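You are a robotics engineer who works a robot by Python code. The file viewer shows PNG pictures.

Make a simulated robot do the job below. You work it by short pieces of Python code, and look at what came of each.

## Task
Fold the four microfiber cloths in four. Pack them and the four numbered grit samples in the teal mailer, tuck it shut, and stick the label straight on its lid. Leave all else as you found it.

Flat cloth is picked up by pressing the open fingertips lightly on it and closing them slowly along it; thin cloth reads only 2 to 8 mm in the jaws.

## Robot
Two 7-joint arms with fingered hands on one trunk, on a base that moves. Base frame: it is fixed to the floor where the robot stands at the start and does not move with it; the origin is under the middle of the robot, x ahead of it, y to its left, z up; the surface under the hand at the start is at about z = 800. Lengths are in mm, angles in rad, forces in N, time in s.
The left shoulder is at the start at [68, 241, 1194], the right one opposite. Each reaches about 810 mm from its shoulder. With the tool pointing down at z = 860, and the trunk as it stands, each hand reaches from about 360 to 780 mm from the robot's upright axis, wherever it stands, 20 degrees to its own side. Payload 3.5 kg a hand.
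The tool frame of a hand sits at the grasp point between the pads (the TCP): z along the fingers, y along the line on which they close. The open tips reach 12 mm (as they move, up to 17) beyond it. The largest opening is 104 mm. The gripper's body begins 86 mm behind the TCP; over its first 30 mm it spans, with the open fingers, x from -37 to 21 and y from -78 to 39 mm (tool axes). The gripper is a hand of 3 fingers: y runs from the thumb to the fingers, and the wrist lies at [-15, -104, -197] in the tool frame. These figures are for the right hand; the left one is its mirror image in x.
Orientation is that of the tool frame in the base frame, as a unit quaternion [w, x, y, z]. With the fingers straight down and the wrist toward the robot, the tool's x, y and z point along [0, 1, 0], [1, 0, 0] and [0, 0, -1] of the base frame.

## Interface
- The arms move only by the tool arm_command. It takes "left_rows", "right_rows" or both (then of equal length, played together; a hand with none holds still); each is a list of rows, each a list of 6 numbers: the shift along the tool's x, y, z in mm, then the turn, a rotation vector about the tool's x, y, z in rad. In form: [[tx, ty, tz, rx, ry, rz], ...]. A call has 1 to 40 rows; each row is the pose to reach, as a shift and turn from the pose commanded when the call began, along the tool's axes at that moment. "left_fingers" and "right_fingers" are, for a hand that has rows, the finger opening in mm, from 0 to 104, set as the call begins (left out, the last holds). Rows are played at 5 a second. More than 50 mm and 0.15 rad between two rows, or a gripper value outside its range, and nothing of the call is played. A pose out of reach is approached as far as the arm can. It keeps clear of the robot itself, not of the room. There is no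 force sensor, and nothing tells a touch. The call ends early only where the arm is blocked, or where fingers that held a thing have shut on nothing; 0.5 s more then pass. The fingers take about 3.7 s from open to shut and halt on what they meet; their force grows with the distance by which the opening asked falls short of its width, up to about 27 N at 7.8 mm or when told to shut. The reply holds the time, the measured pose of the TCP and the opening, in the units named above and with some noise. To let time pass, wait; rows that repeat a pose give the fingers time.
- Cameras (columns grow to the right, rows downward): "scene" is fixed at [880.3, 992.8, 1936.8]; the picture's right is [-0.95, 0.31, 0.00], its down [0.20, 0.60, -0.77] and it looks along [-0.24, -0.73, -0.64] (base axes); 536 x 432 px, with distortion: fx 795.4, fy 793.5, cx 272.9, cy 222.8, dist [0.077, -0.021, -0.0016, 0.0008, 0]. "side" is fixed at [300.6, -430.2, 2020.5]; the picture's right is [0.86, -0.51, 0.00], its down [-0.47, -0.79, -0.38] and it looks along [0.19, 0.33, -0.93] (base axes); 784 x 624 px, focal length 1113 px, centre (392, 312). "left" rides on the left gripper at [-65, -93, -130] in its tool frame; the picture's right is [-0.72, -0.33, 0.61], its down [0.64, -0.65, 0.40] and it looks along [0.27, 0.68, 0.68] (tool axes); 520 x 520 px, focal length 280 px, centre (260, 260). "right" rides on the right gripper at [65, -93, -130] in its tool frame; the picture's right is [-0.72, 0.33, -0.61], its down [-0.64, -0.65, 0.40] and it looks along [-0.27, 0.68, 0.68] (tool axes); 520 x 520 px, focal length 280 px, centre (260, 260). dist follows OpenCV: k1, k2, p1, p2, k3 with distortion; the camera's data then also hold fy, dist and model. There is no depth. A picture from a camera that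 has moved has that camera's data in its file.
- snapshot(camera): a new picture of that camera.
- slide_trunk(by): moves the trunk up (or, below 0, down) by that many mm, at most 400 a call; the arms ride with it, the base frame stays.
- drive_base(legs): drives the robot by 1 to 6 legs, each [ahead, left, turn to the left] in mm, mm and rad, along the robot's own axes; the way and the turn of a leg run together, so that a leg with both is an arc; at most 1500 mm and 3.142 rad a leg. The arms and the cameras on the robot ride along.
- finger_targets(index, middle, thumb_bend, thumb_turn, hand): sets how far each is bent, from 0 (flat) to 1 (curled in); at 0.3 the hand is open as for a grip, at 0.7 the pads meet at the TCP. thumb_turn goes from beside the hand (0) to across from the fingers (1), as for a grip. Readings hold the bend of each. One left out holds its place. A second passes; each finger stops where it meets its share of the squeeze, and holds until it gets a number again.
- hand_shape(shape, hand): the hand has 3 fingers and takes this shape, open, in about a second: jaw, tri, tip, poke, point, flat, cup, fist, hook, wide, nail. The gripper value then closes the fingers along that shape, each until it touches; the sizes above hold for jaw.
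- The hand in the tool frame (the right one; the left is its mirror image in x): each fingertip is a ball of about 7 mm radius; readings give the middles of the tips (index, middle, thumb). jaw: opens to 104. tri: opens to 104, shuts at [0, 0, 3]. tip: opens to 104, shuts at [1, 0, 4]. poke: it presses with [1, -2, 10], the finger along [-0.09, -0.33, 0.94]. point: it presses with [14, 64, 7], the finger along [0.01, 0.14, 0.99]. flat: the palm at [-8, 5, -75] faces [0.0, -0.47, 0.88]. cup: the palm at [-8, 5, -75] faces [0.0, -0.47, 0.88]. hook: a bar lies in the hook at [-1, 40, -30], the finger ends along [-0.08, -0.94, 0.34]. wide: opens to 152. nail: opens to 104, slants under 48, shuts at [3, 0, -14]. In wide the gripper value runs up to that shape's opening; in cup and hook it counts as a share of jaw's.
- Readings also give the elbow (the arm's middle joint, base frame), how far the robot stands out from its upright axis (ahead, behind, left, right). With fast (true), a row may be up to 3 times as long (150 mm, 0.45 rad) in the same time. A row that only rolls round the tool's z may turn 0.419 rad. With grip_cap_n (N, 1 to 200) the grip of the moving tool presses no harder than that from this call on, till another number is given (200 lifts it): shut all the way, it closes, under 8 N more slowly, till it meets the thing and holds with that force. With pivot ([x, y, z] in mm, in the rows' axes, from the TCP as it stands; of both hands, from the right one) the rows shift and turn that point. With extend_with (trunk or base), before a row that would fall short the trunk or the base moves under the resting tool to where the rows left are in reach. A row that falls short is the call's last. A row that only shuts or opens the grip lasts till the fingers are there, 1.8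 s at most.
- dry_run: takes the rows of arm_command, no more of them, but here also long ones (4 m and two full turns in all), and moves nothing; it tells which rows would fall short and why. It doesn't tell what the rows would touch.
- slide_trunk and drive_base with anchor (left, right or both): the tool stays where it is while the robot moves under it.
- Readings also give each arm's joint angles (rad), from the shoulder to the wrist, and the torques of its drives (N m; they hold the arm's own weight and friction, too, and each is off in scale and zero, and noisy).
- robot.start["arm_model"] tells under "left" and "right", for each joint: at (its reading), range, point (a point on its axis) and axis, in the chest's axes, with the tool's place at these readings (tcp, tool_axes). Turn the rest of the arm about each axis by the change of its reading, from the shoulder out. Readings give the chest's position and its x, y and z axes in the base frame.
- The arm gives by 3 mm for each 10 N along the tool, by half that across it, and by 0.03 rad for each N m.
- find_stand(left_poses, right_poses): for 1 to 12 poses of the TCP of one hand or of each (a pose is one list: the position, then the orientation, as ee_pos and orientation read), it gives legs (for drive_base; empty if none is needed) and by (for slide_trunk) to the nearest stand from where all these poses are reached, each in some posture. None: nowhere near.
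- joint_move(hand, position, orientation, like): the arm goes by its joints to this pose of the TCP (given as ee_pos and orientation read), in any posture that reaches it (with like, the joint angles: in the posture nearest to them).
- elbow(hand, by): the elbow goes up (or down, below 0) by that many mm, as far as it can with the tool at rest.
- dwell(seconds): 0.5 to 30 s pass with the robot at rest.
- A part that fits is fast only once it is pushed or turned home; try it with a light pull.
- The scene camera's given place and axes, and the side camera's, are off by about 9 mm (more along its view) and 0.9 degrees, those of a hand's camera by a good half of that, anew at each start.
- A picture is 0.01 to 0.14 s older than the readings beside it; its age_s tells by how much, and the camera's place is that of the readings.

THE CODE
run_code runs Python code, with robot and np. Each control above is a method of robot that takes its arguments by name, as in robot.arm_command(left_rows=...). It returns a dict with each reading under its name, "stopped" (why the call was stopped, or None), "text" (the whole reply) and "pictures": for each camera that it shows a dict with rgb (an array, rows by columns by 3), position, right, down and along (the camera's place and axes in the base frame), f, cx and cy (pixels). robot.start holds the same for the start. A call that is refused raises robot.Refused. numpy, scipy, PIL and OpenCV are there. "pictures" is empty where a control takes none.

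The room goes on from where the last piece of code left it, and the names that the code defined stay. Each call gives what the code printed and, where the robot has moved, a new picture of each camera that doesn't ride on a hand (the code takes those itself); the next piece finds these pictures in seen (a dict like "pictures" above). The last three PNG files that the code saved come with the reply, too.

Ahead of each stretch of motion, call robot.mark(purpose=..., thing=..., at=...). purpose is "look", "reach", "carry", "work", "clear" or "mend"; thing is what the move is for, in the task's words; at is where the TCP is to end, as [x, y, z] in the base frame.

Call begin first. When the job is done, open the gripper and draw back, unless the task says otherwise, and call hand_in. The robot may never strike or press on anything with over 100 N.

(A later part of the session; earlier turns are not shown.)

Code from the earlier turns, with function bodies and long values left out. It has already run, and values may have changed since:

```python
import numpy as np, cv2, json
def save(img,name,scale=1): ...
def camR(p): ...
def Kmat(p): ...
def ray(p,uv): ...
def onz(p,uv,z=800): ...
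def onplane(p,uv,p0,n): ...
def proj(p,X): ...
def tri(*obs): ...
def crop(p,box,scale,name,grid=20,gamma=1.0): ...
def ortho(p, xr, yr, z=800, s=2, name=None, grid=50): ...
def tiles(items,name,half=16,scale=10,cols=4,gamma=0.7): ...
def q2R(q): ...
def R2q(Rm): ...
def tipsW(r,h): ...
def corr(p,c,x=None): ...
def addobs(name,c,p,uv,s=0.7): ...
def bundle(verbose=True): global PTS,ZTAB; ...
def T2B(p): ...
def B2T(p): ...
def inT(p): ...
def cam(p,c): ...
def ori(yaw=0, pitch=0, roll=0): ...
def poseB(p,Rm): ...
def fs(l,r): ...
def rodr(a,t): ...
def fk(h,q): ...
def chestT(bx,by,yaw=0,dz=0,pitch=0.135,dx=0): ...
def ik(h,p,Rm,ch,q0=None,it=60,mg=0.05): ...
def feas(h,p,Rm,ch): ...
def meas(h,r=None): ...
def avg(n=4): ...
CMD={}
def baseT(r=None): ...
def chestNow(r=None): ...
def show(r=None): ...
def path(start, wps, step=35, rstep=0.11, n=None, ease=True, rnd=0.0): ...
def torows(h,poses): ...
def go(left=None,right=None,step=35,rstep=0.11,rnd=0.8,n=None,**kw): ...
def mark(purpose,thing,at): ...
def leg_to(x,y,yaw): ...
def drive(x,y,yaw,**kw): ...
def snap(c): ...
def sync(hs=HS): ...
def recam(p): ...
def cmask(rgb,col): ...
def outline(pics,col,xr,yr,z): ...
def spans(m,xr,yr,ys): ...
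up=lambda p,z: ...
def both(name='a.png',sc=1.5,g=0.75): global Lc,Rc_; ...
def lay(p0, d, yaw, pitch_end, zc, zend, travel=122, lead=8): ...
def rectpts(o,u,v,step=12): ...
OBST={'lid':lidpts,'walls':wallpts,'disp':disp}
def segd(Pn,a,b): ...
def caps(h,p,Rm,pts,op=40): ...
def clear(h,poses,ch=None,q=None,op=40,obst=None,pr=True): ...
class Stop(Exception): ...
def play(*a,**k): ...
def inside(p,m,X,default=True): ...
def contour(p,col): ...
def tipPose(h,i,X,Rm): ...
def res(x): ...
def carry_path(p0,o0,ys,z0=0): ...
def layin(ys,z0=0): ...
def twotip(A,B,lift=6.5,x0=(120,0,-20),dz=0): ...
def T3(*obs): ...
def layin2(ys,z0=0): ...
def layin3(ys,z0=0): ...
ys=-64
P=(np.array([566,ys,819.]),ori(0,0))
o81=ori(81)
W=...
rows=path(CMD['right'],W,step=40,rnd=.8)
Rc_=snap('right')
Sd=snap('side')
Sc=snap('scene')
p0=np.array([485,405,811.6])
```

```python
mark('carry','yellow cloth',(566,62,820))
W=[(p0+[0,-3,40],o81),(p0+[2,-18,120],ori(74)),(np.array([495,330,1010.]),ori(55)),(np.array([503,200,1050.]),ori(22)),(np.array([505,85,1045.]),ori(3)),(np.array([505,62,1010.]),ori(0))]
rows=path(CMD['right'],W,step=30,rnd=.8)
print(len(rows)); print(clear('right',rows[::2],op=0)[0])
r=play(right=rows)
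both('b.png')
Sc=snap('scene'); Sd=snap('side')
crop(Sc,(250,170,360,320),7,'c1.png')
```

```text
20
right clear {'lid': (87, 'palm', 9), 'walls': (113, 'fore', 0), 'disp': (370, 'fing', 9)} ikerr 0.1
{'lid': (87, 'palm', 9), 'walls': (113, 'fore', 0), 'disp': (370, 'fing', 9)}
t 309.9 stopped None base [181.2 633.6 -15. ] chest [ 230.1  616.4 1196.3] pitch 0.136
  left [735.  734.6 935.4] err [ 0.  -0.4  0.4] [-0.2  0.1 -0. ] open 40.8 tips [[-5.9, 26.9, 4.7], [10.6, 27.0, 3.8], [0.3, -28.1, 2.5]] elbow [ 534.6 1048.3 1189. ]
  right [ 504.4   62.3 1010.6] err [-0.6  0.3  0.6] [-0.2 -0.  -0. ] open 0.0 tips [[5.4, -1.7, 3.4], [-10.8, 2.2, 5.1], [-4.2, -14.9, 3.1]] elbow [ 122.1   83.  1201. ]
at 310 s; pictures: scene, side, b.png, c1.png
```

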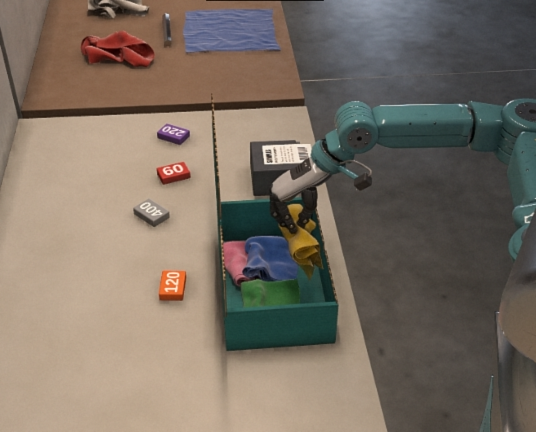

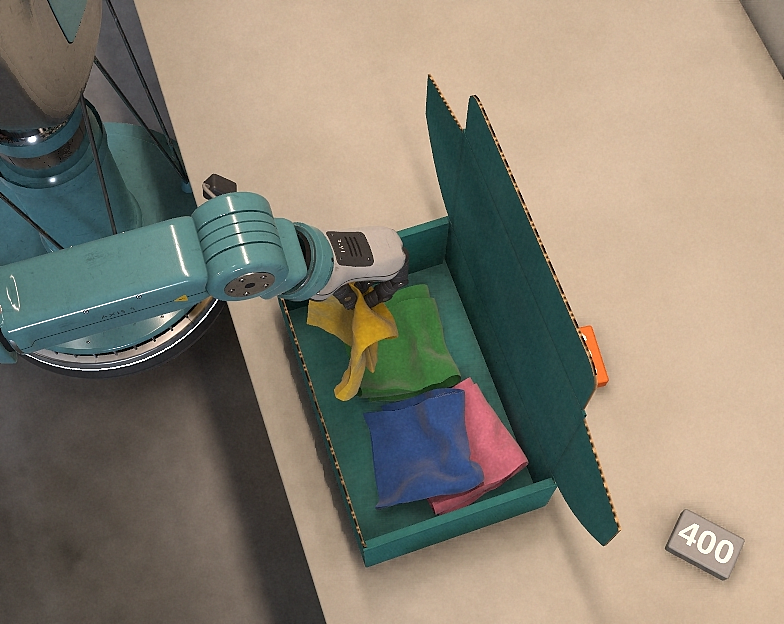

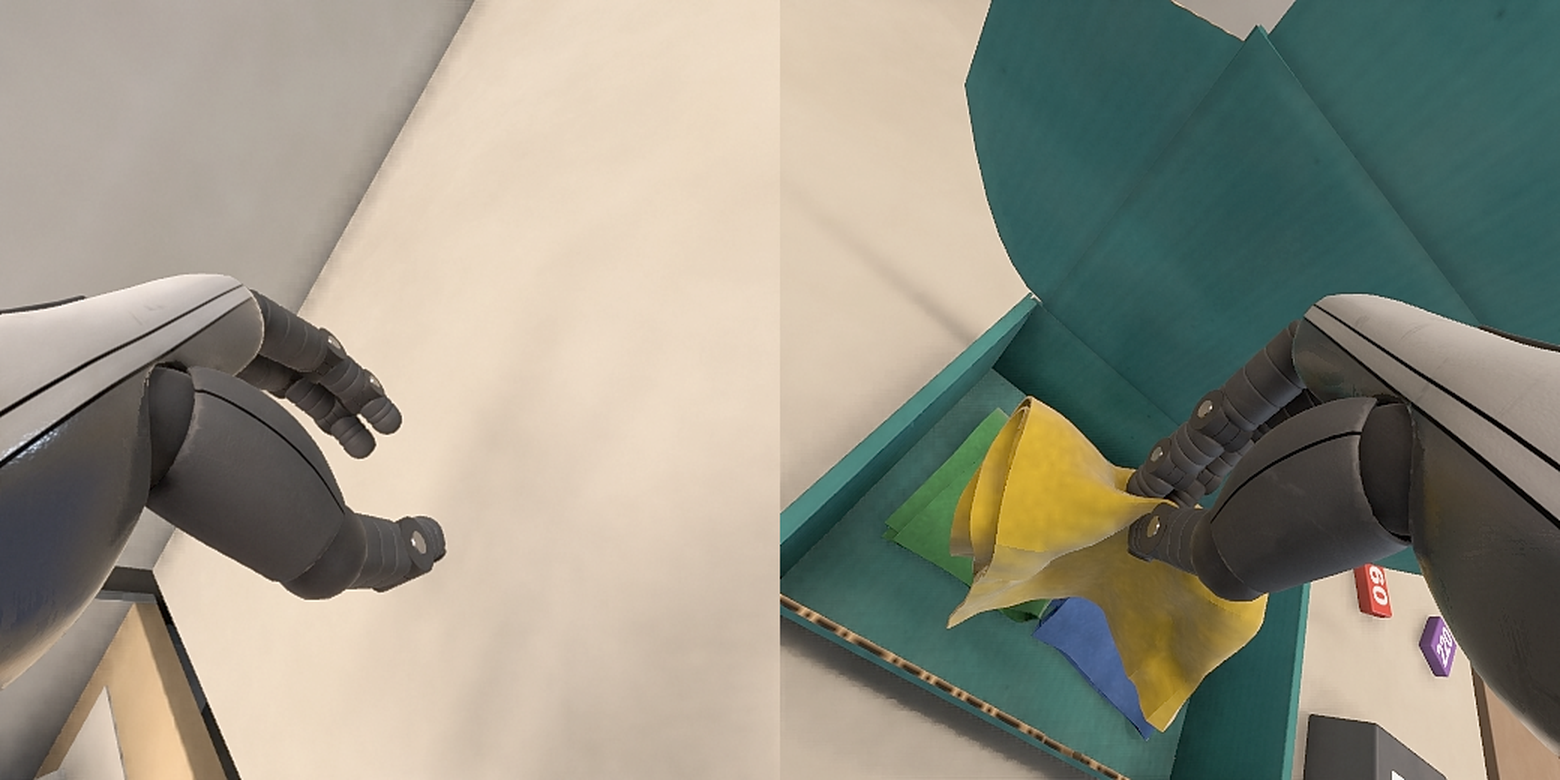

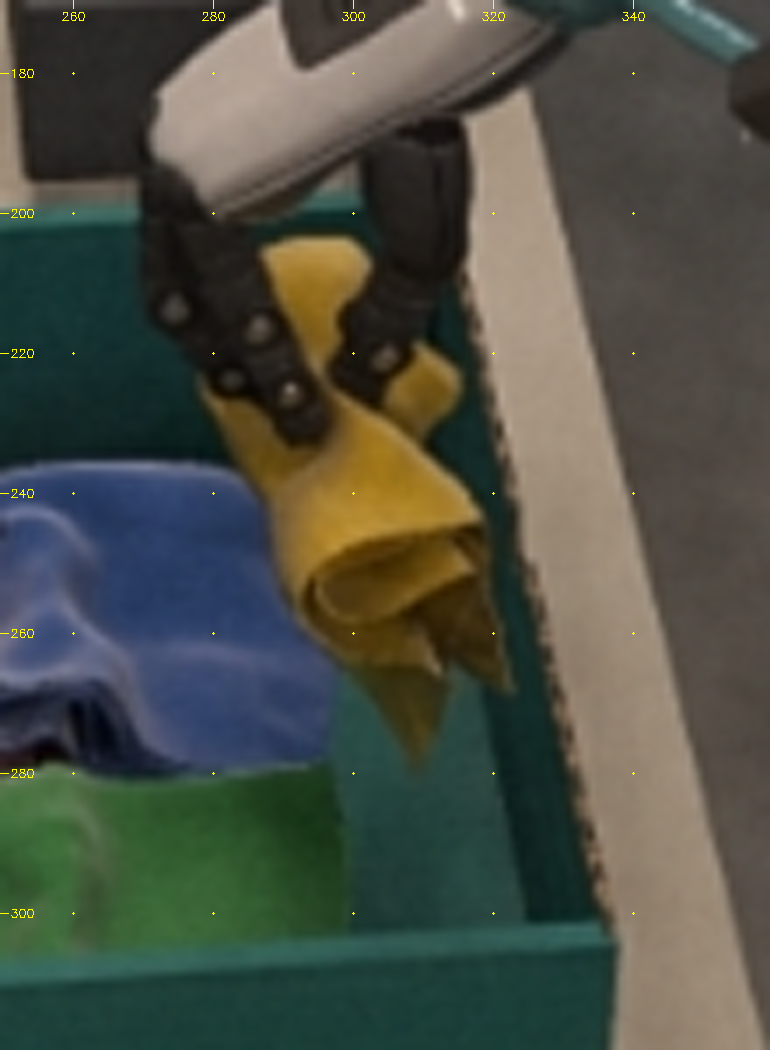

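```python
crop(Rc_,(80,240,350,500),3.5,'c3.png'); crop(Sd,(290,270,420,410),6,'c2.png')
print(tri((Sc,(323,268)),(Rc_,(112,418)),(Sd,(308,323))))
print(tri((Sc,(315,224)),(Rc_,(255,486)),(Sd,(340,399))))
print(tri((Sc,(312,265)),(Rc_,(115,369))))
print(onplane(Sc,(309.5,280),np.array([0,75,0.]),np.array([0,1.,0])),onplane(Sc,(309.5,280),np.array([0,95,0.]),np.array([0,1.,0])))
```

```text
(array([447. ,  82.5, 921.9]), [0.9, 0.3, 1.0])
(array([450.7, -16. , 948.4]), [1.9, 0.8, 2.2])
(array([467.5, 101.2, 947. ]), [3.0, 3.0])
[469.3  75.  885.7] [472.6  95.  905.2]
at 310 s; pictures: c3.png, c2.png
```

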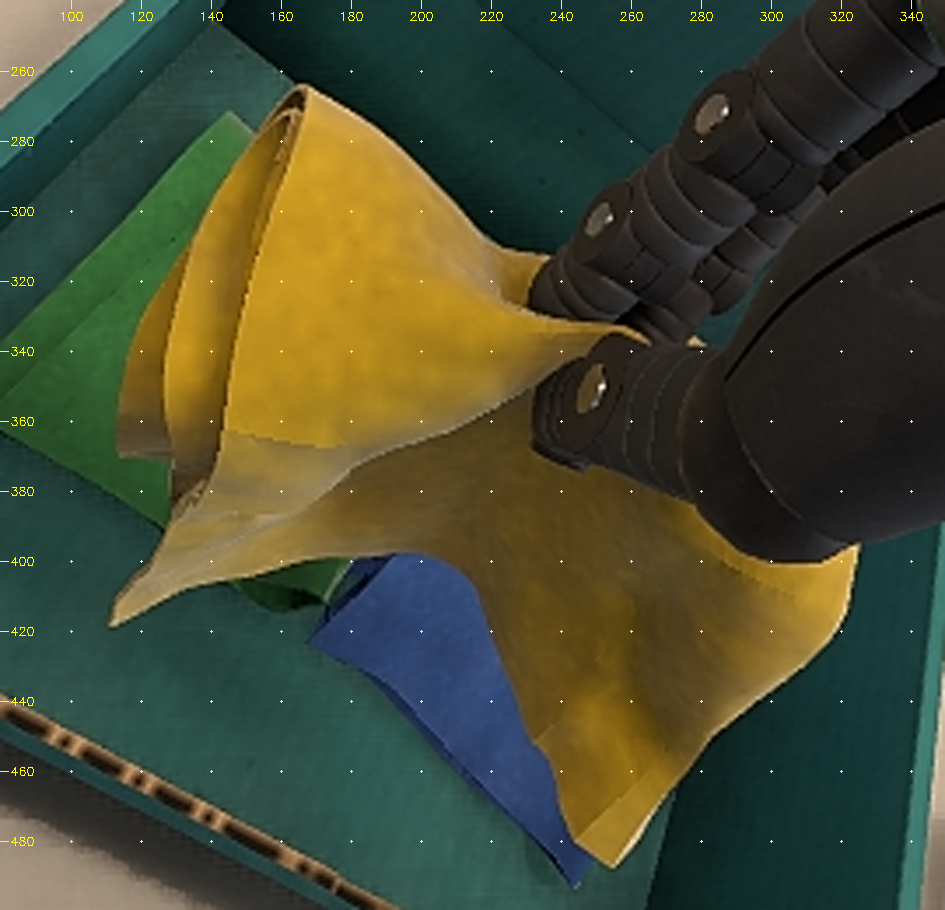

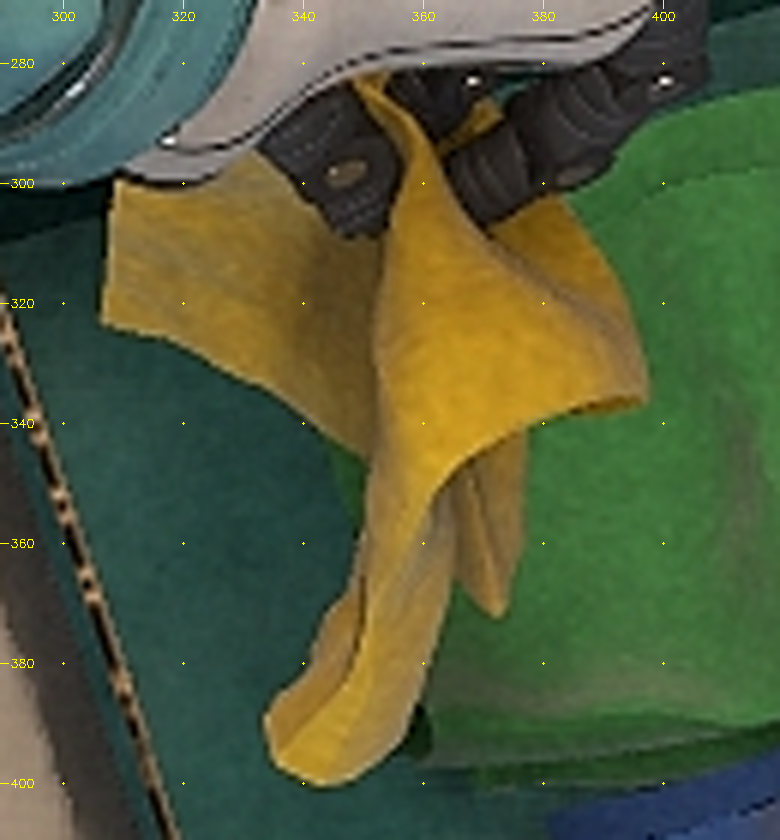

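```python
ys=66
W=[(np.array([502,ys,975.]),ori(-7)),(np.array([498,ys+2,936.]),ori(-12)),(np.array([507,ys+1,915.]),ori(-12)),
   (np.array([529,ys,889.]),ori(-12,2)),(np.array([551,ys-1,862.]),ori(-12,3)),(np.array([566,ys-2,843.]),ori(-12,3)),(np.array([571,ys-2,833.]),ori(-12,2))]
print(clear('right',W,op=0)[0])
r=go(right=W,step=18,rnd=.6)
Sc=snap('scene'); Rc_=snap('right')
ortho(Rc_,(430,640),(-50,160),z=812,s=4,name='o1.png')
```

```text
right clear {'lid': (23, 'fing2', 6), 'walls': (31, 'cam', 6), 'disp': (325, 'wrist', 6)} ikerr 0.1
{'lid': (23, 'fing2', 6), 'walls': (31, 'cam', 6), 'disp': (325, 'wrist', 6)}
t 313.2 stopped None base [181.2 633.6 -15. ] chest [ 229.9  616.6 1196.9] pitch 0.135
  left [735.  734.6 935.5] err [ 0.  -0.4  0.5] [-0.2  0.1 -0. ] open 40.8 tips [[-5.9, 26.9, 4.7], [10.6, 27.0, 3.8], [0.3, -28.1, 2.5]] elbow [ 534.6 1048.3 1189. ]
  right [571.5  64.  833.9] err [ 0.5 -0.   0.9] [ 0.1 -0.2 -0. ] open 0.0 tips [[5.4, -1.7, 3.4], [-10.8, 2.2, 5.1], [-4.8, -15.0, 3.0]] elbow [ 202.1   82.  1138. ]
at 313 s; pictures: scene, side, o1.png
```

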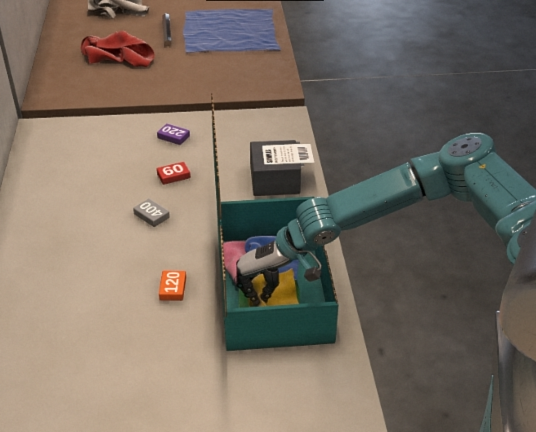

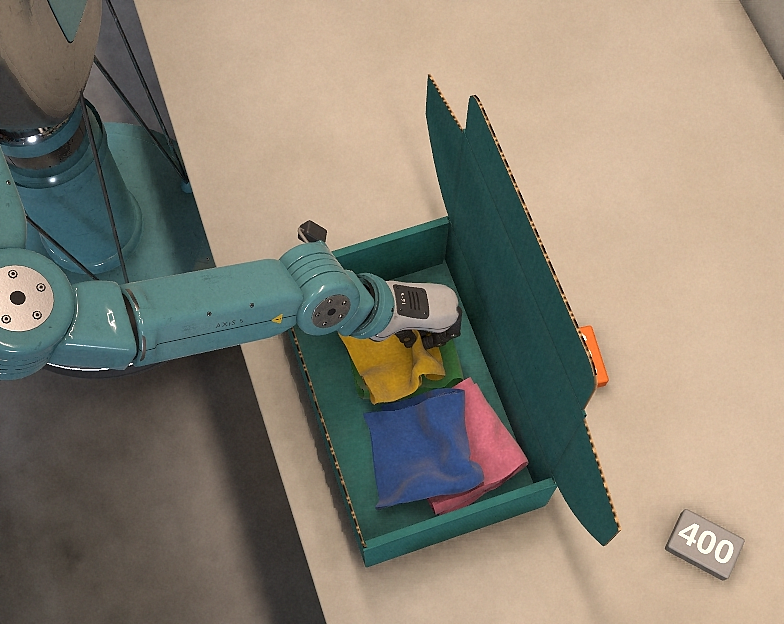

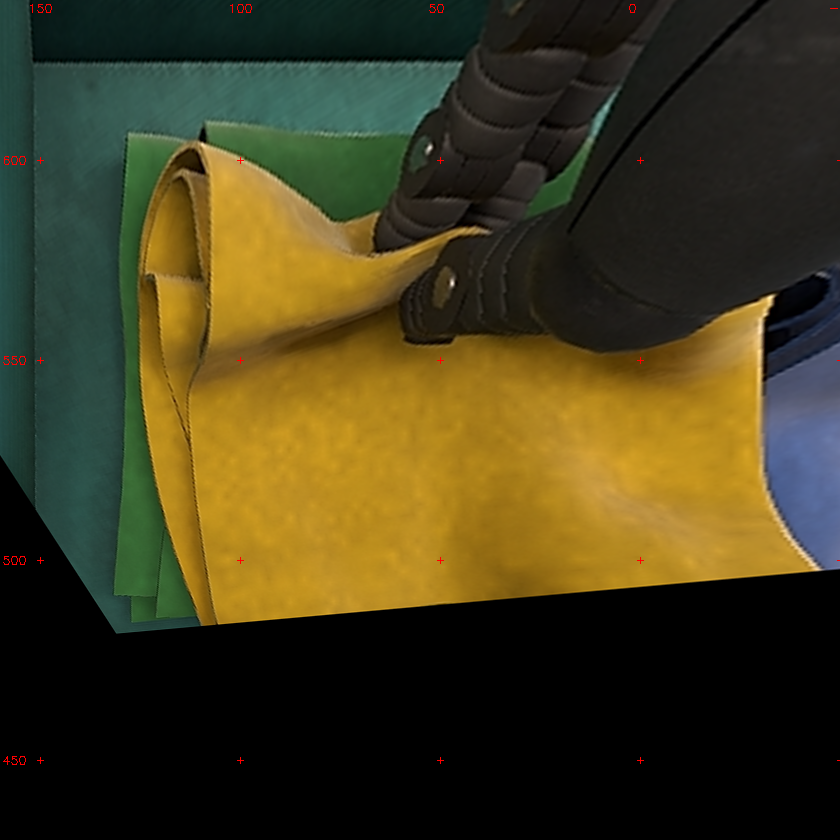

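```python
P=(np.array([569,64,821.]),ori(-12,0))
print(clear('right',[P],op=42)[0])
r=go(right=[P],n=3)
mark('clear','yellow cloth',(520,40,960))
r=play(right=[P]*7+path(P,[(np.array([563,63,872.]),ori(-10,1))],n=4),rf=42)
Sc=snap('scene'); Rc_=snap('right')
ortho(Rc_,(430,640),(-50,160),z=812,s=4,name='o1.png')
```

```text
right clear {'lid': (4, 'fing2', 0), 'walls': (22, 'cam', 0), 'disp': (322, 'wrist', 0)} ikerr 0.0
{'lid': (4, 'fing2', 0), 'walls': (22, 'cam', 0), 'disp': (322, 'wrist', 0)}
t 314.2 stopped None base [181.2 633.6 -15. ] chest [ 229.7  617.1 1197. ] pitch 0.135
  left [734.9 735.2 935.4] err [-0.1  0.2  0.4] [-0.2  0.1 -0. ] open 40.8 tips [[-5.9, 26.9, 4.7], [10.6, 27.0, 3.8], [0.3, -28.1, 2.5]] elbow [ 534.6 1048.3 1189. ]
  right [570.   64.3 824.6] err [1.  0.3 3.6] [-0.1 -0.1  0.1] open 0.0 tips [[5.4, -1.7, 3.4], [-10.8, 2.2, 5.1], [-4.8, -15.0, 3.0]] elbow [ 209.    83.5 1134. ]
t 317.9 stopped None base [181.2 633.6 -15. ] chest [ 229.9  616.5 1196.9] pitch 0.135
  left [735.  734.6 935.4] err [ 0.  -0.4  0.4] [-0.2  0.1 -0. ] open 40.8 tips [[-5.9, 26.9, 4.7], [10.6, 27.0, 3.8], [0.3, -28.1, 2.5]] elbow [ 534.6 1048.3 1189. ]
  right [563.4  63.4 872.9] err [0.4 0.4 0.9] [-0.2 -0.1  0.1] open 40.1 tips [[6.2, 28.2, 4.1], [-11.3, 28.3, 3.3], [0.0, -29.1, 3.6]] elbow [ 188.5   79.  1154. ]
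at 318 s; pictures: scene, side, o1.png
```

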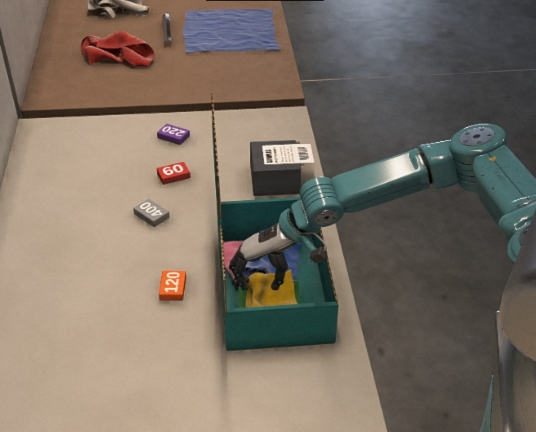

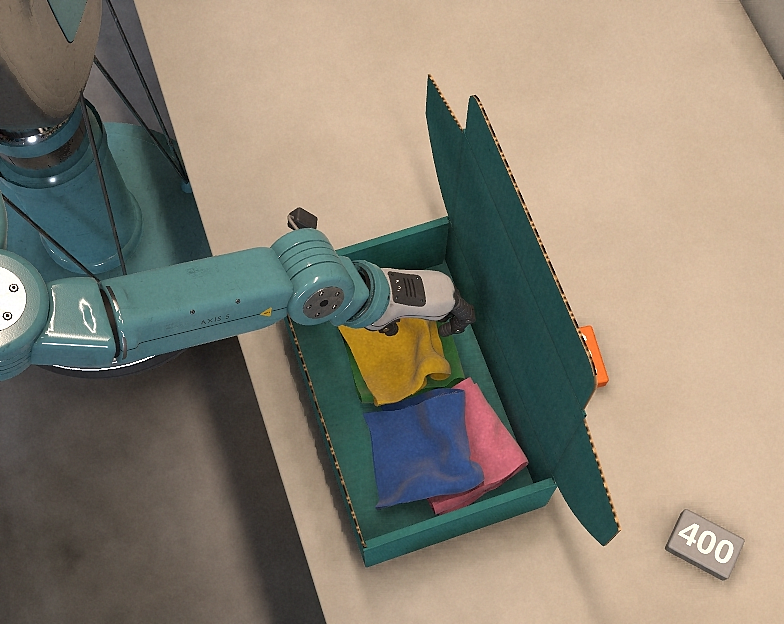

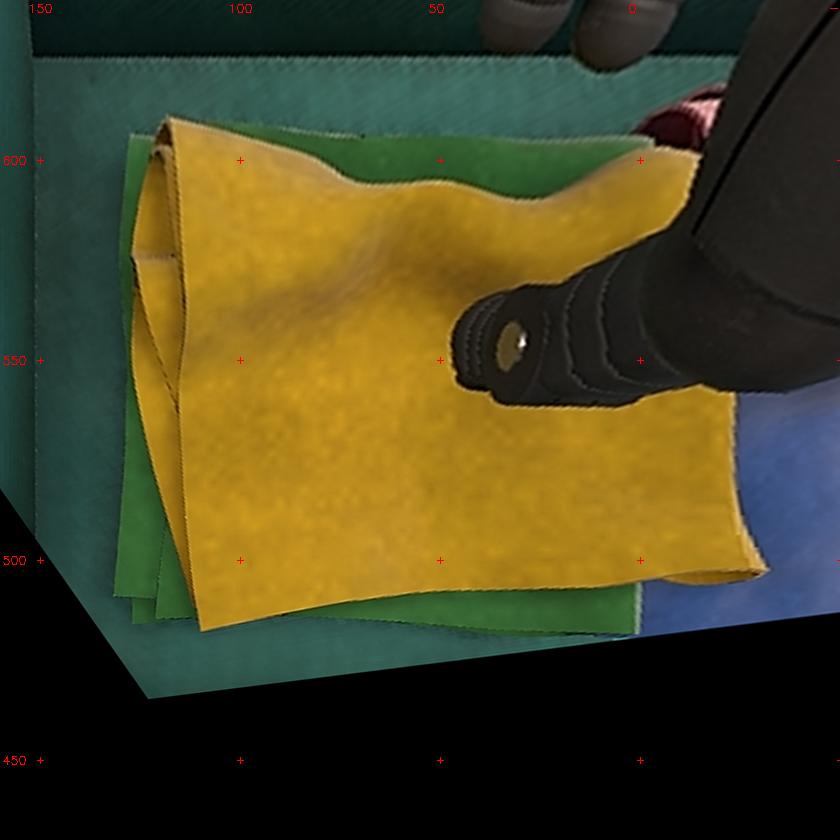

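```python
crop(Rc_,(0,220,340,520),3.2,'c3.png')
Sd=snap('side')
crop(Sc,(120,110,210,315),6,'c1.png')
crop(Sd,(560,300,784,624),3.2,'c2.png')
```

```text
at 318 s; pictures: c3.png, c1.png, c2.png
```

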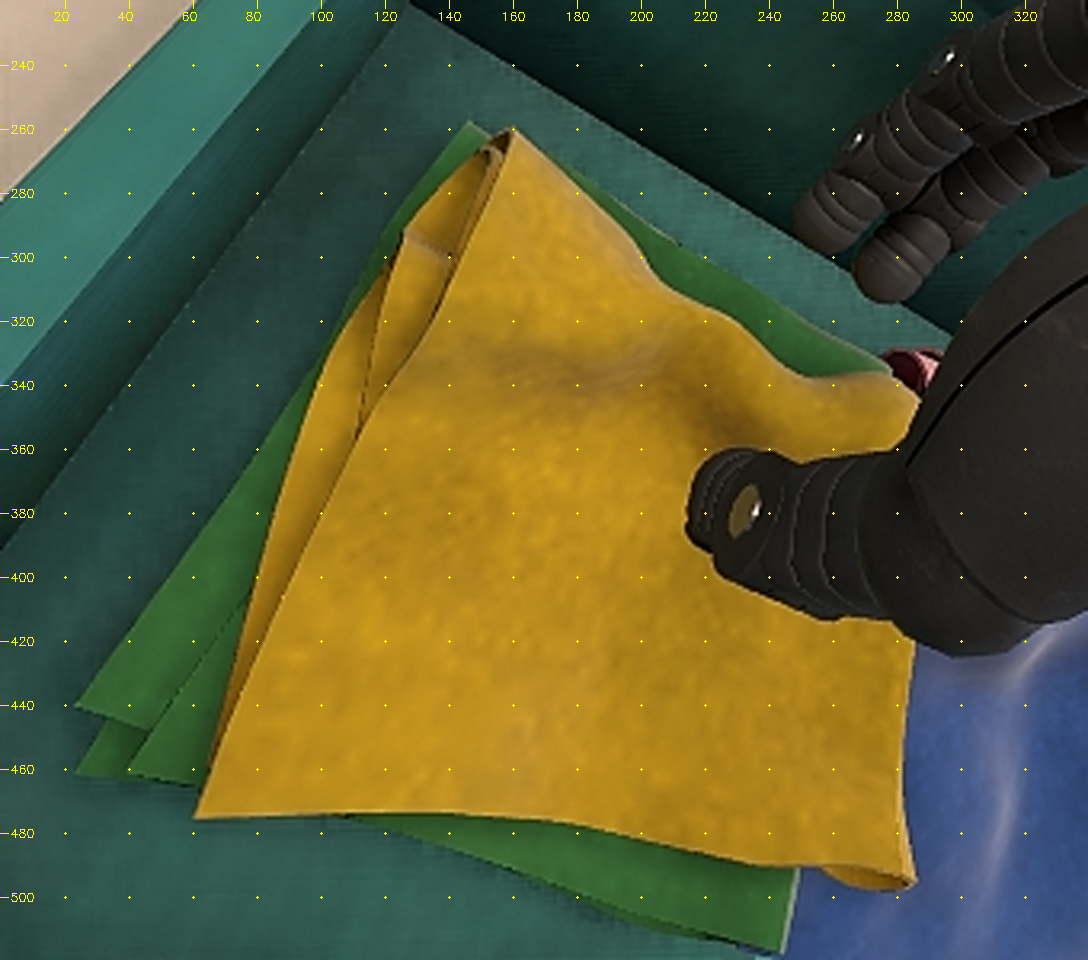

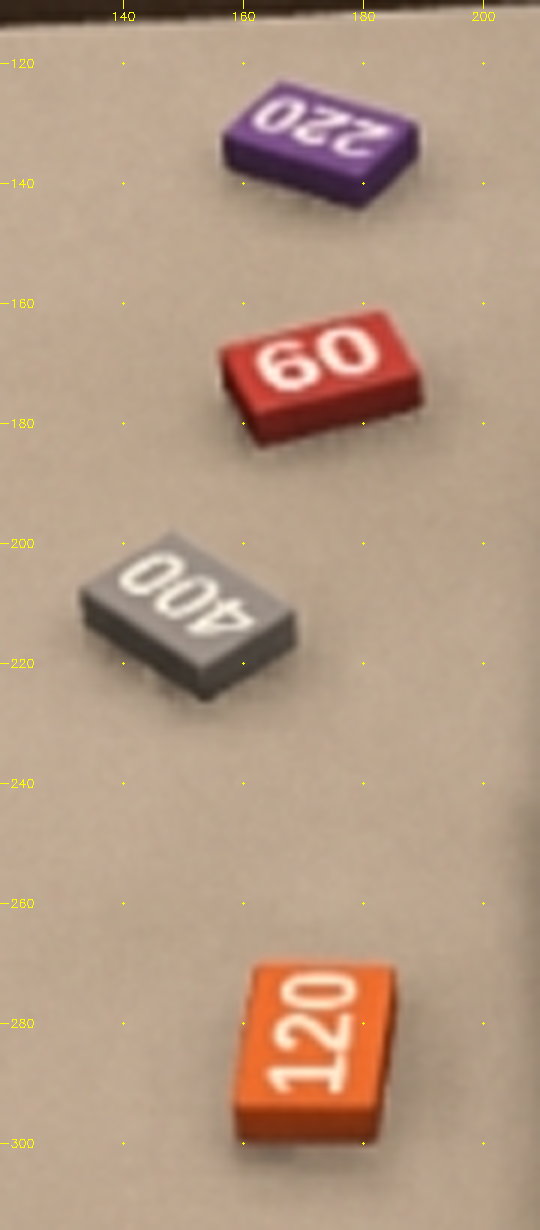

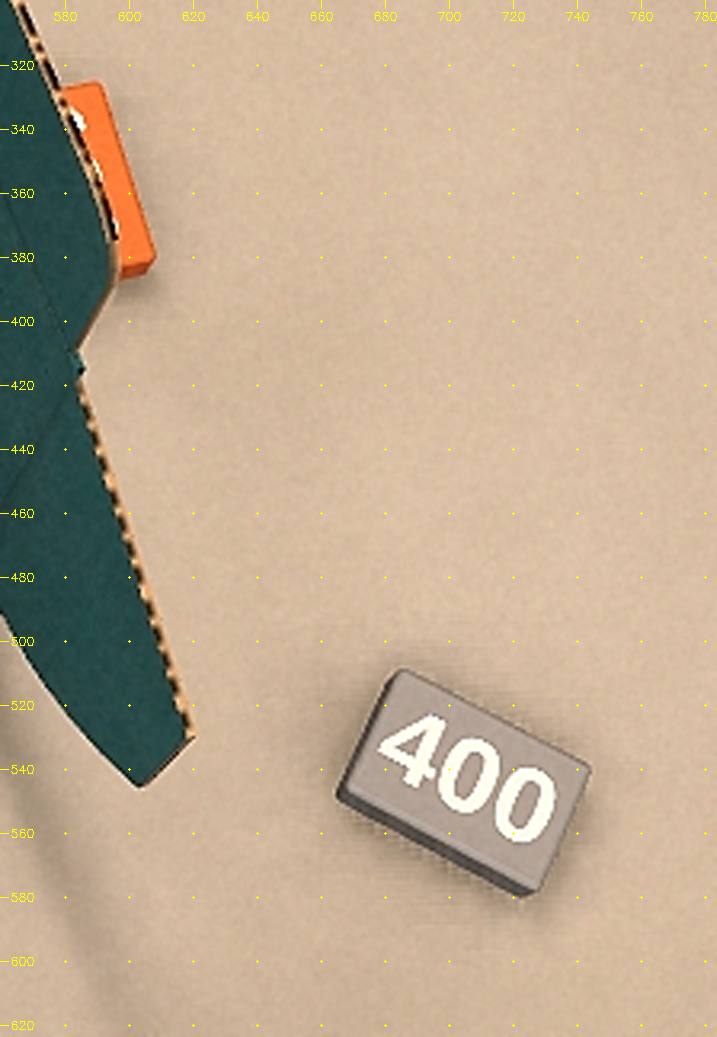

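```python
for a,b in [((153.5,220.3),(685,508.5)),((132.8,207.3),(744.5,539)),((148,198.3),(728,577)),((168.8,211.5),(668,546))]:
    print(tri((Sc,a),(Sd,b)))
print(tri((Sc,(158.5,293.8)),(Sd,(591,325))), tri((Sc,(161.7,270.3)),(Sd,(608,380))))
SM={'400':[(153.5,220.3),(132.8,207.3),(148,198.3),(168.8,211.5)],
    '120':[(158.5,293.8),(161.7,270.3),(185.5,270.3),(182.7,293.8)],
    '60':[(163,178.2),(156.3,167.5),(183.3,161.2),(190,171.8)],
    '220':[(179.5,138.6),(156.7,131.5),(166,123),(189,130)]}
SAM={}
for k,v in SM.items():
    P=np.array([onz(Sc,uv,822) for uv in v]); c=P.mean(0)
    e1=(P[1]-P[0]+P[2]-P[3])/2; e2=(P[2]-P[1]+P[3]-P[0])/2
    if np.linalg.norm(e1)<np.linalg.norm(e2): e1,e2=e2,e1
    a1=np.degrees(np.arctan2(e1[1],e1[0])); a2=np.degrees(np.arctan2(e2[1],e2[0]))
    print(k,np.round(c,1),np.round(np.linalg.norm(e1),1),np.round(np.linalg.norm(e2),1),round((a1+90)%180-90,1),round((a2+90)%180-90,1))
    SAM[k]=c
print(OBST)
```

```text
(array([ 774.7, -210.3,  819.8]), [0.2, 0.2])
(array([ 821.4, -260.3,  819.6]), [0.4, 0.4])
(array([ 788.3, -291. ,  819.1]), [0.7, 0.7])
(array([ 741.7, -241. ,  817.7]), [0.3, 0.3])
(array([760.5,  18.4, 818.3]), [0.0, 0.0]) (array([754.2, -49.2, 818. ]), [1.0, 1.0])
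400 [ 781.6 -247.2  822. ] 69.1 43.9 -47.3 41.4
120 [733.6  -9.4 822. ] 67.7 47.9 85.1 -5.1
60 [ 732.1 -393.9  822. ] 66.8 47.2 17.8 -70.4
220 [ 733.2 -562.2  822. ] 68.5 44.3 -32.8 57.8
{'lid': array([[ 633. , -157. ,  801. ],
       [ 633. , -157. ,  812.6],
       [ 633. , -157. ,  824.2],
       ...,
       [ 633. ,  209. , 1067.1],
       [ 633. ,  209. , 1078.6],
       [ 633. ,  209. , 1090. ]], shape=(1842, 3)), 'walls': array([[ 430. , -157. ,  801. ],
       [ 430. , -157. ,  812.6],
       [ 430. , -157. ,  824.1],
       ...,
       [ 633. ,  162. ,  881.9],
       [ 633. ,  162. ,  893.4],
       [ 633. ,  162. ,  905. ]], shape=(1000, 3)), 'disp': array([[ 400. , -400. ,  890. ],
       [ 400. , -388.9,  890. ],
       [ 400. , -377.8,  890. ],
       [ 400. , -366.7,  890. ],
       [ 400. , -355.6,  890. ],
       [ 400. , -344.4,  890. ],
       [ 400. , -333.3,  890. ],
       [ 400. , -322.2,  890. ],
       [ 400. , -311.1,  890. ],
       [ 400. , -300. ,  890. ],
       [ 411.5, -400. ,  890. ],
       [ 411.5, -388.9,  890. ],
       [ 411.5, -377.8,  890. ],
       [ 411.5, -366.7,  890. ],
       [ 411.5, -355.6,  890. ],
       [ 411.5, -344.4,  890. ],
       [ 411.5, -333.3,  890. ],
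       [ 411.5, -322.2,  890. ],
       [ 411.5, -311.1,  890. ],
       [ 411.5, -300. ,  890. ],
       [ 423.1, -400. ,  890. ],
       [ 423.1, -388.9,  890. ],
       [ 423.1, -377.8,  890. ],
       [ 423.1, -366.7,  890. ],
       [ 423.1, -355.6,  890. ],
       [ 423.1, -344.4,  890. ],
       [ 423.1, -333.3,  890. ],
       [ 423.1, -322.2,  890. ],
       [ 423.1, -311.1,  890. ],
       [ 423.1, -300. ,  890. ],
       [ 434.6, -400. ,  890. ],
       [ 434.6, -388.9,  890. ],
       [ 434.6, -377.8,  890. ],
       [ 434.6, -366.7,  890. ],
       [ 434.6, -355.6,  890. ],
       [ 434.6, -344.4,  890. ],
       [ 434.6, -333.3,  890. ],
       [ 434.6, -322.2,  890. ],
       [ 434.6, -311.1,  890. ],
       [ 434.6, -300. ,  890. ],
       [ 446.2, -400. ,  890. ],
       [ 446.2, -388.9,  890. ],
       [ 446.2, -377.8,  890. ],
       [ 446.2, -366.7,  890. ],
       [ 446.2, -355.6,  890. ],
       [ 446.2, -344.4,  890. ],
       [ 446.2, -333.3,  890. ],
       [ 446.2, -322.2,  890. ],
       [ 446.2, -311.1,  890. ],
       [ 446.2, -300. ,  890. ],
       [ 457.7, -400. ,  890. ],
       [ 457.7, -388.9,  890. ],
       [ 457.7, -377.8,  890. ],
       [ 457.7, -366.7,  890. ],
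       [ 457.7, -355.6,  890. ],
       [ 457.7, -344.4,  890. ],
       [ 457.7, -333.3,  890. ],
       [ 457.7, -322.2,  890. ],
       [ 457.7, -311.1,  890. ],
       [ 457.7, -300. ,  890. ],
       [ 469.2, -400. ,  890. ],
       [ 469.2, -388.9,  890. ],
       [ 469.2, -377.8,  890. ],
       [ 469.2, -366.7,  890. ],
       [ 469.2, -355.6,  890. ],
       [ 469.2, -344.4,  890. ],
       [ 469.2, -333.3,  890. ],
       [ 469.2, -322.2,  890. ],
       [ 469.2, -311.1,  890. ],
       [ 469.2, -300. ,  890. ],
       [ 480.8, -400. ,  890. ],
       [ 480.8, -388.9,  890. ],
       [ 480.8, -377.8,  890. ],
       [ 480.8, -366.7,  890. ],
       [ 480.8, -355.6,  890. ],
       [ 480.8, -344.4,  890. ],
       [ 480.8, -333.3,  890. ],
       [ 480.8, -322.2,  890. ],
       [ 480.8, -311.1,  890. ],
       [ 480.8, -300. ,  890. ],
       [ 492.3, -400. ,  890. ],
       [ 492.3, -388.9,  890. ],
       [ 492.3, -377.8,  890. ],
       [ 492.3, -366.7,  890. ],
       [ 492.3, -355.6,  890. ],
       [ 492.3, -344.4,  890. ],
       [ 492.3, -333.3,  890. ],
       [ 492.3, -322.2,  890. ],
       [ 492.3, -311.1,  890. ],
       [ 492.3, -300. ,  890. ],
       [ 503.8, -400. ,  890. ],
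       [ 503.8, -388.9,  890. ],
       [ 503.8, -377.8,  890. ],
       [ 503.8, -366.7,  890. ],
       [ 503.8, -355.6,  890. ],
       [ 503.8, -344.4,  890. ],
       [ 503.8, -333.3,  890. ],
       [ 503.8, -322.2,  890. ],
       [ 503.8, -311.1,  890. ],
       [ 503.8, -300. ,  890. ],
       [ 515.4, -400. ,  890. ],
       [ 515.4, -388.9,  890. ],
       [ 515.4, -377.8,  890. ],
       [ 515.4, -366.7,  890. ],
       [ 515.4, -355.6,  890. ],
       [ 515.4, -344.4,  890. ],
       [ 515.4, -333.3,  890. ],
       [ 515.4, -322.2,  890. ],
       [ 515.4, -311.1,  890. ],
       [ 515.4, -300. ,  890. ],
       [ 526.9, -400. ,  890. ],
       [ 526.9, -388.9,  890. ],
       [ 526.9, -377.8,  890. ],
       [ 526.9, -366.7,  890. ],
       [ 526.9, -355.6,  890. ],
       [ 526.9, -344.4,  890. ],
       [ 526.9, -333.3,  890. ],
       [ 526.9, -322.2,  890. ],
       [ 526.9, -311.1,  890. ],
       [ 526.9, -300. ,  890. ],
       [ 538.5, -400. ,  890. ],
       [ 538.5, -388.9,  890. ],
       [ 538.5, -377.8,  890. ],
       [ 538.5, -366.7,  890. ],
       [ 538.5, -355.6,  890. ],
       [ 538.5, -344.4,  890. ],
       [ 538.5, -333.3,  890. ],
       [ 538.5, -322.2,  890. ],
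       [ 538.5, -311.1,  890. ],
       [ 538.5, -300. ,  890. ],
       [ 550. , -400. ,  890. ],
       [ 550. , -388.9,  890. ],
       [ 550. , -377.8,  890. ],
       [ 550. , -366.7,  890. ],
       [ 550. , -355.6,  890. ],
       [ 550. , -344.4,  890. ],
       [ 550. , -333.3,  890. ],
       [ 550. , -322.2,  890. ],
       [ 550. , -311.1,  890. ],
       [ 550. , -300. ,  890. ]])}
at 318 s; pictures: none, as the robot has not moved
```

```python
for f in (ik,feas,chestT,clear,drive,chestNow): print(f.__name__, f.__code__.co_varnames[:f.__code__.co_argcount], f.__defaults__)
print(chestNow())
import time
PICK={'120':(np.array([733.5,-13,812.]),85),'400':(np.array([781.5,-250.6,812.]),42.5),'60':(np.array([732,-398,812.]),18.5),'220':(np.array([733,-567,812.]),-32.5)}
t0=time.time()
print(feas('right',PICK['120'][0],ori(85),chestT(185,-290,35,0)), time.time()-t0)
```

```text
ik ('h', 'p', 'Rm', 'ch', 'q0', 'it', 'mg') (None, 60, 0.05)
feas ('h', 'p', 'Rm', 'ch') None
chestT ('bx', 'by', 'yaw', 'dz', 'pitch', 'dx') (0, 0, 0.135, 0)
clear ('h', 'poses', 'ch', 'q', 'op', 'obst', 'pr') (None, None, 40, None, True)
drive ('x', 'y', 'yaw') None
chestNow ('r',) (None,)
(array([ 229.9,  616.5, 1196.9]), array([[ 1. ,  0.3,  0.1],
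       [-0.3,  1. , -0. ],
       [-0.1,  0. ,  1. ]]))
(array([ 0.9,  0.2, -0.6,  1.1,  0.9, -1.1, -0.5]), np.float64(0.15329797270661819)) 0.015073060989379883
at 318 s; pictures: none, as the robot has not moved
```

```python
PL=[(np.array([510,60,840.]),ori(20)),(np.array([510,-60,840.]),ori(0)),(np.array([565,60,840.]),ori(0)),(np.array([560,-60,850.]),ori(0))]
res=[]
for bx in (150,185):
  for by in (-450,-380,-310,-240):
    for yw in (0,15,30,45):
        ch=chestT(bx,by,yw,0)
        row=[]
        for k,(p,y) in PICK.items():
            c=clear('right',[(p,ori(y))],ch=ch,op=85,pr=False)
            row.append((int(min(v[0] for v in c[0].values())),round(float(c[1]),1)))
        pl=[]
        for P in PL:
            c=clear('right',[P],ch=ch,op=60,pr=False); pl.append(round(float(c[1]),1))
        print(bx,by,yw,row,max(pl))
```

```text
150 -450 0 [(3, 243.9), (26, 54.1), (66, 0.1), (134, 0.1)] 424.6
150 -450 15 [(3, 246.2), (26, 0.2), (66, 0.0), (134, 0.0)] 288.1
150 -450 30 [(-40, 129.5), (26, 0.1), (66, 0.1), (134, 0.1)] 153.1
150 -450 45 [(-30, 46.7), (26, 0.0), (66, 0.0), (134, 0.0)] 51.6
150 -380 0 [(3, 178.5), (26, 28.5), (66, 0.0), (134, 0.0)] 347.5
150 -380 15 [(-3, 160.3), (26, 0.1), (66, 0.0), (134, 0.0)] 213.4
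150 -380 30 [(-38, 60.7), (26, 0.1), (66, 0.0), (134, 0.0)] 79.1
150 -380 45 [(-10, 0.1), (26, 0.0), (66, 0.0), (134, 0.1)] 0.9
150 -310 0 [(-41, 110.4), (26, 0.1), (66, 0.1), (134, 0.0)] 266.7
150 -310 15 [(-39, 80.8), (26, 0.1), (66, 0.0), (134, 0.1)] 135.5
150 -310 30 [(-41, 0.1), (26, 0.0), (66, 0.0), (134, 0.0)] 20.8
150 -310 45 [(3, 0.2), (26, 0.1), (66, 0.0), (134, 0.1)] 0.1
150 -240 0 [(-29, 110.7), (26, 0.0), (66, 0.0), (134, 0.0)] 179.6
150 -240 15 [(-39, 24.8), (26, 0.1), (66, 0.0), (134, 0.0)] 50.5
150 -240 30 [(-13, 0.2), (26, 0.0), (66, 0.2), (134, 0.0)] 0.1
150 -240 45 [(3, 0.0), (26, 0.1), (66, 0.0), (134, 0.1)] 0.0
185 -450 0 [(3, 236.4), (26, 38.5), (66, 0.0), (134, 0.1)] 427.5
185 -450 15 [(3, 203.4), (26, 0.1), (66, 0.0), (134, 0.1)] 302.7
185 -450 30 [(-41, 85.3), (26, 0.1), (66, 0.0), (134, 0.0)] 169.8
185 -450 45 [(-40, 19.5), (26, 0.1), (66, 0.0), (134, 0.1)] 56.9
185 -380 0 [(3, 167.2), (26, 0.1), (66, 0.0), (134, 0.0)] 350.4
185 -380 15 [(3, 138.2), (26, 0.0), (66, 0.1), (134, 0.0)] 224.3
185 -380 30 [(-40, 28.1), (26, 0.2), (66, 0.1), (134, 0.0)] 94.4
185 -380 45 [(3, 0.2), (26, 0.0), (66, 0.0), (134, 0.0)] 2.0
185 -310 0 [(-24, 101.5), (26, 0.1), (66, 0.1), (134, 0.1)] 268.4
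185 -310 15 [(-25, 61.0), (26, 0.0), (66, 0.0), (134, 0.0)] 143.2
185 -310 30 [(-6, 0.0), (26, 0.0), (66, 0.1), (134, 0.0)] 26.2
185 -310 45 [(3, 0.1), (26, 0.0), (66, 0.1), (134, 0.0)] 0.1
185 -240 0 [(-40, 47.6), (26, 0.0), (66, 0.2), (134, 0.0)] 178.6
185 -240 15 [(-38, 0.1), (26, 0.1), (66, 0.1), (134, 0.1)] 57.6
185 -240 30 [(3, 0.0), (26, 0.1), (66, 0.0), (134, 0.2)] 0.0
185 -240 45 [(3, 0.1), (26, 0.0), (66, 0.1), (134, 0.0)] 0.2
at 318 s; pictures: none, as the robot has not moved
```

```python
def Rz(d):
    a=np.radians(d); return np.array([[np.cos(a),-np.sin(a),0],[np.sin(a),np.cos(a),0],[0,0,1]])
def arc(b0,b1,n=12):
    b0=np.array(b0,float); b1=np.array(b1,float); th=np.radians(b1[2]-b0[2]); d=Rz(-b0[2])[:2,:2]@(b1[:2]-b0[:2])
    def V(t): return np.array([[np.sin(t),-(1-np.cos(t))],[1-np.cos(t),np.sin(t)]])/th
    v=np.linalg.solve(V(th),d)
    return [np.r_[b0[:2]+Rz(b0[2])[:2,:2]@(V(th*s)@v), b0[2]+np.degrees(th*s)] for s in np.linspace(0,1,n)]
def ride(P,b0,b):
    R=Rz(b[2]-b0[2]); return (R@(P[0]-[b0[0],b0[1],0])+[b[0],b[1],0], R@P[1])
b0=np.array(baseT()); b1=np.array([185,-262,40.])
PR=(np.array([300,45,975.]),ori(2.5))
print(b0, ride(PR,b0,b1)[0])
for b in arc(b0,b1):
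    ch=chestT(*b); pr=ride(PR,b0,b); pl=ride(CMD['left'],b0,b)
    cr=clear('right',[pr],ch=ch,op=70,pr=False); cl=clear('left',[pl],ch=ch,op=40,pr=False)
    print(np.round(b),np.round(pr[0]),{k:v[0] for k,v in cr[0].items()},round(float(cr[1])),np.round(pl[0]),{k:v[0] for k,v in cl[0].items()})
ch=chestT(*b1)
for yw,pt,ro in [(85,0,0),(88,0,0),(88,0,8),(88,0,-8),(88,10,8),(88,20,8),(88,20,0),(90,10,12)]:
    c=clear('right',[(np.array([738,-13,812.]),ori(yw,pt,ro))],ch=ch,op=85,pr=False); print(yw,pt,ro,c[0],round(float(c[1]),1),np.round(c[3][3]),np.round(ori(yw,pt,ro)[:,2],2))
```

```text
[181.2 633.6 -15. ] [ 735.3 -502.3  975. ]
[181. 634. -15.] [300.  45. 975.] {'lid': 257, 'walls': 96, 'disp': 344} 0 [735. 735. 935.] {'lid': 458, 'walls': 557, 'disp': 1019}
[146. 557. -10.] [315. -19. 975.] {'lid': 242, 'walls': 84, 'disp': 284} 0 [689. 706. 935.] {'lid': 423, 'walls': 523, 'disp': 978}
[117. 477.  -5.] [336. -82. 975.] {'lid': 222, 'walls': 70, 'disp': 226} 0 [645. 673. 935.] {'lid': 389, 'walls': 484, 'disp': 936}
[ 96. 395.  -0.] [ 363. -142.  975.] {'lid': 197, 'walls': 57, 'disp': 172} 0 [604. 637. 935.] {'lid': 356, 'walls': 440, 'disp': 891}
[ 81. 312.   5.] [ 394. -201.  975.] {'lid': 167, 'walls': 58, 'disp': 116} 0 [567. 597. 935.] {'lid': 325, 'walls': 395, 'disp': 843}
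[ 74. 228.  10.] [ 431. -256.  975.] {'lid': 132, 'walls': 90, 'disp': 77} 0 [533. 554. 935.] {'lid': 298, 'walls': 347, 'disp': 792}
[ 75. 143.  15.] [ 472. -307.  975.] {'lid': 100, 'walls': 131, 'disp': 68} 0 [503. 508. 935.] {'lid': 264, 'walls': 300, 'disp': 739}
[82. 59. 20.] [ 517. -355.  975.] {'lid': 89, 'walls': 172, 'disp': 67} 0 [478. 460. 935.] {'lid': 233, 'walls': 255, 'disp': 685}
[ 97. -24.  25.] [ 567. -399.  975.] {'lid': 107, 'walls': 210, 'disp': 77} 0 [456. 409. 935.] {'lid': 205, 'walls': 213, 'disp': 629}
[ 120. -106.   30.] [ 620. -438.  975.] {'lid': 143, 'walls': 244, 'disp': 106} 0 [439. 357. 935.] {'lid': 182, 'walls': 179, 'disp': 574}
[ 149. -185.   35.] [ 676. -473.  975.] {'lid': 188, 'walls': 283, 'disp': 159} 0 [427. 304. 935.] {'lid': 166, 'walls': 129, 'disp': 518}
[ 185. -262.   40.] [ 735. -502.  975.] {'lid': 238, 'walls': 325, 'disp': 219} 0 [419. 250. 935.] {'lid': 160, 'walls': 79, 'disp': 462}
85 0 0 {'lid': (8, 'cam', 0), 'walls': (44, 'cam', 0), 'disp': (165, 'elbow', 0)} 0.1 [ 671. -378. 1082.] [ 0.  0. -1.]
88 0 0 {'lid': (13, 'cam', 0), 'walls': (44, 'cam', 0), 'disp': (165, 'elbow', 0)} 0.1 [ 671. -376. 1083.] [ 0.  0. -1.]
88 0 8 {'lid': (32, 'cam', 0), 'walls': (59, 'cam', 0), 'disp': (160, 'elbow', 0)} 0.2 [ 668. -366. 1078.] [-0.1  0.  -1. ]
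88 0 -8 {'lid': (-6, 'cam', 0), 'walls': (31, 'cam', 0), 'disp': (168, 'elbow', 0)} 0.1 [ 672. -382. 1085.] [ 0.1 -0.  -1. ]
88 10 8 {'lid': (31, 'cam', 0), 'walls': (40, 'cam', 0), 'disp': (151, 'elbow', 0)} 0.0 [ 666. -394. 1068.] [-0.1  0.2 -1. ]
88 20 8 {'lid': (30, 'cam', 0), 'walls': (30, 'cam', 0), 'disp': (128, 'elbow', 0)} 0.1 [ 655. -415. 1047.] [-0.1  0.3 -0.9]
88 20 0 {'lid': (11, 'cam', 0), 'walls': (11, 'cam', 0), 'disp': (160, 'elbow', 0)} 0.0 [ 669. -422. 1076.] [ 0.   0.3 -0.9]
90 10 12 {'lid': (45, 'cam', 0), 'walls': (53, 'cam', 0), 'disp': (143, 'elbow', 0)} 0.0 [ 662. -382. 1062.] [-0.2  0.2 -1. ]
at 318 s; pictures: none, as the robot has not moved
```

```python
mark('reach','grit sample 220',(733,-567,812))
W=[(np.array([535,58,935.]),ori(-6)),(np.array([450,50,975.]),ori(0)),(np.array([310,45,975.]),ori(2.5))]
r=go(right=W,step=38,rnd=.8,rf=68)
Sd=snap('side'); ortho(Sd,(425,640),(-160,160),z=815,s=3.5,name='o3.png')
r=drive(185,-262,40)
Rc_=snap('right'); both('b.png')
```

```text
t 320.3 stopped None base [181.2 633.6 -15. ] chest [ 229.9  616.5 1197. ] pitch 0.135
  left [735.  734.6 935.4] err [ 0.  -0.4  0.4] [-0.2  0.1 -0. ] open 40.8 tips [[-5.9, 26.9, 4.7], [10.6, 27.0, 3.8], [0.3, -28.1, 2.5]] elbow [ 534.6 1048.3 1189. ]
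  right [309.9  45.2 975.1] err [-0.1  0.2  0.1] [ 0.  -0.2  0. ] open 68.4 tips [[5.3, 40.9, 3.8], [-11.2, 40.8, 3.5], [0.6, -42.6, 2.5]] elbow [ -25.3  167.5 1240. ]
t 325.5 stopped None base [ 169.8 -257.2   38.9] chest [ 211.  -232.9 1197. ] pitch 0.135
  left [416.2 243.6 935.5] err [0. 0. 0.] [0. 0. 0.] open 40.8 tips [[-5.9, 26.9, 4.7], [10.6, 27.0, 3.8], [0.3, -28.1, 2.5]] elbow [  44.7  268.7 1189. ]
  right [ 718.  -507.8  975.2] err [0. 0. 0.] [0. 0. 0.] open 68.4 tips [[5.3, 40.9, 3.8], [-11.2, 40.8, 3.5], [0.6, -42.6, 2.5]] elbow [ 420.1 -704.6 1240. ]
at 325 s; pictures: scene, side, o3.png, b.png
```

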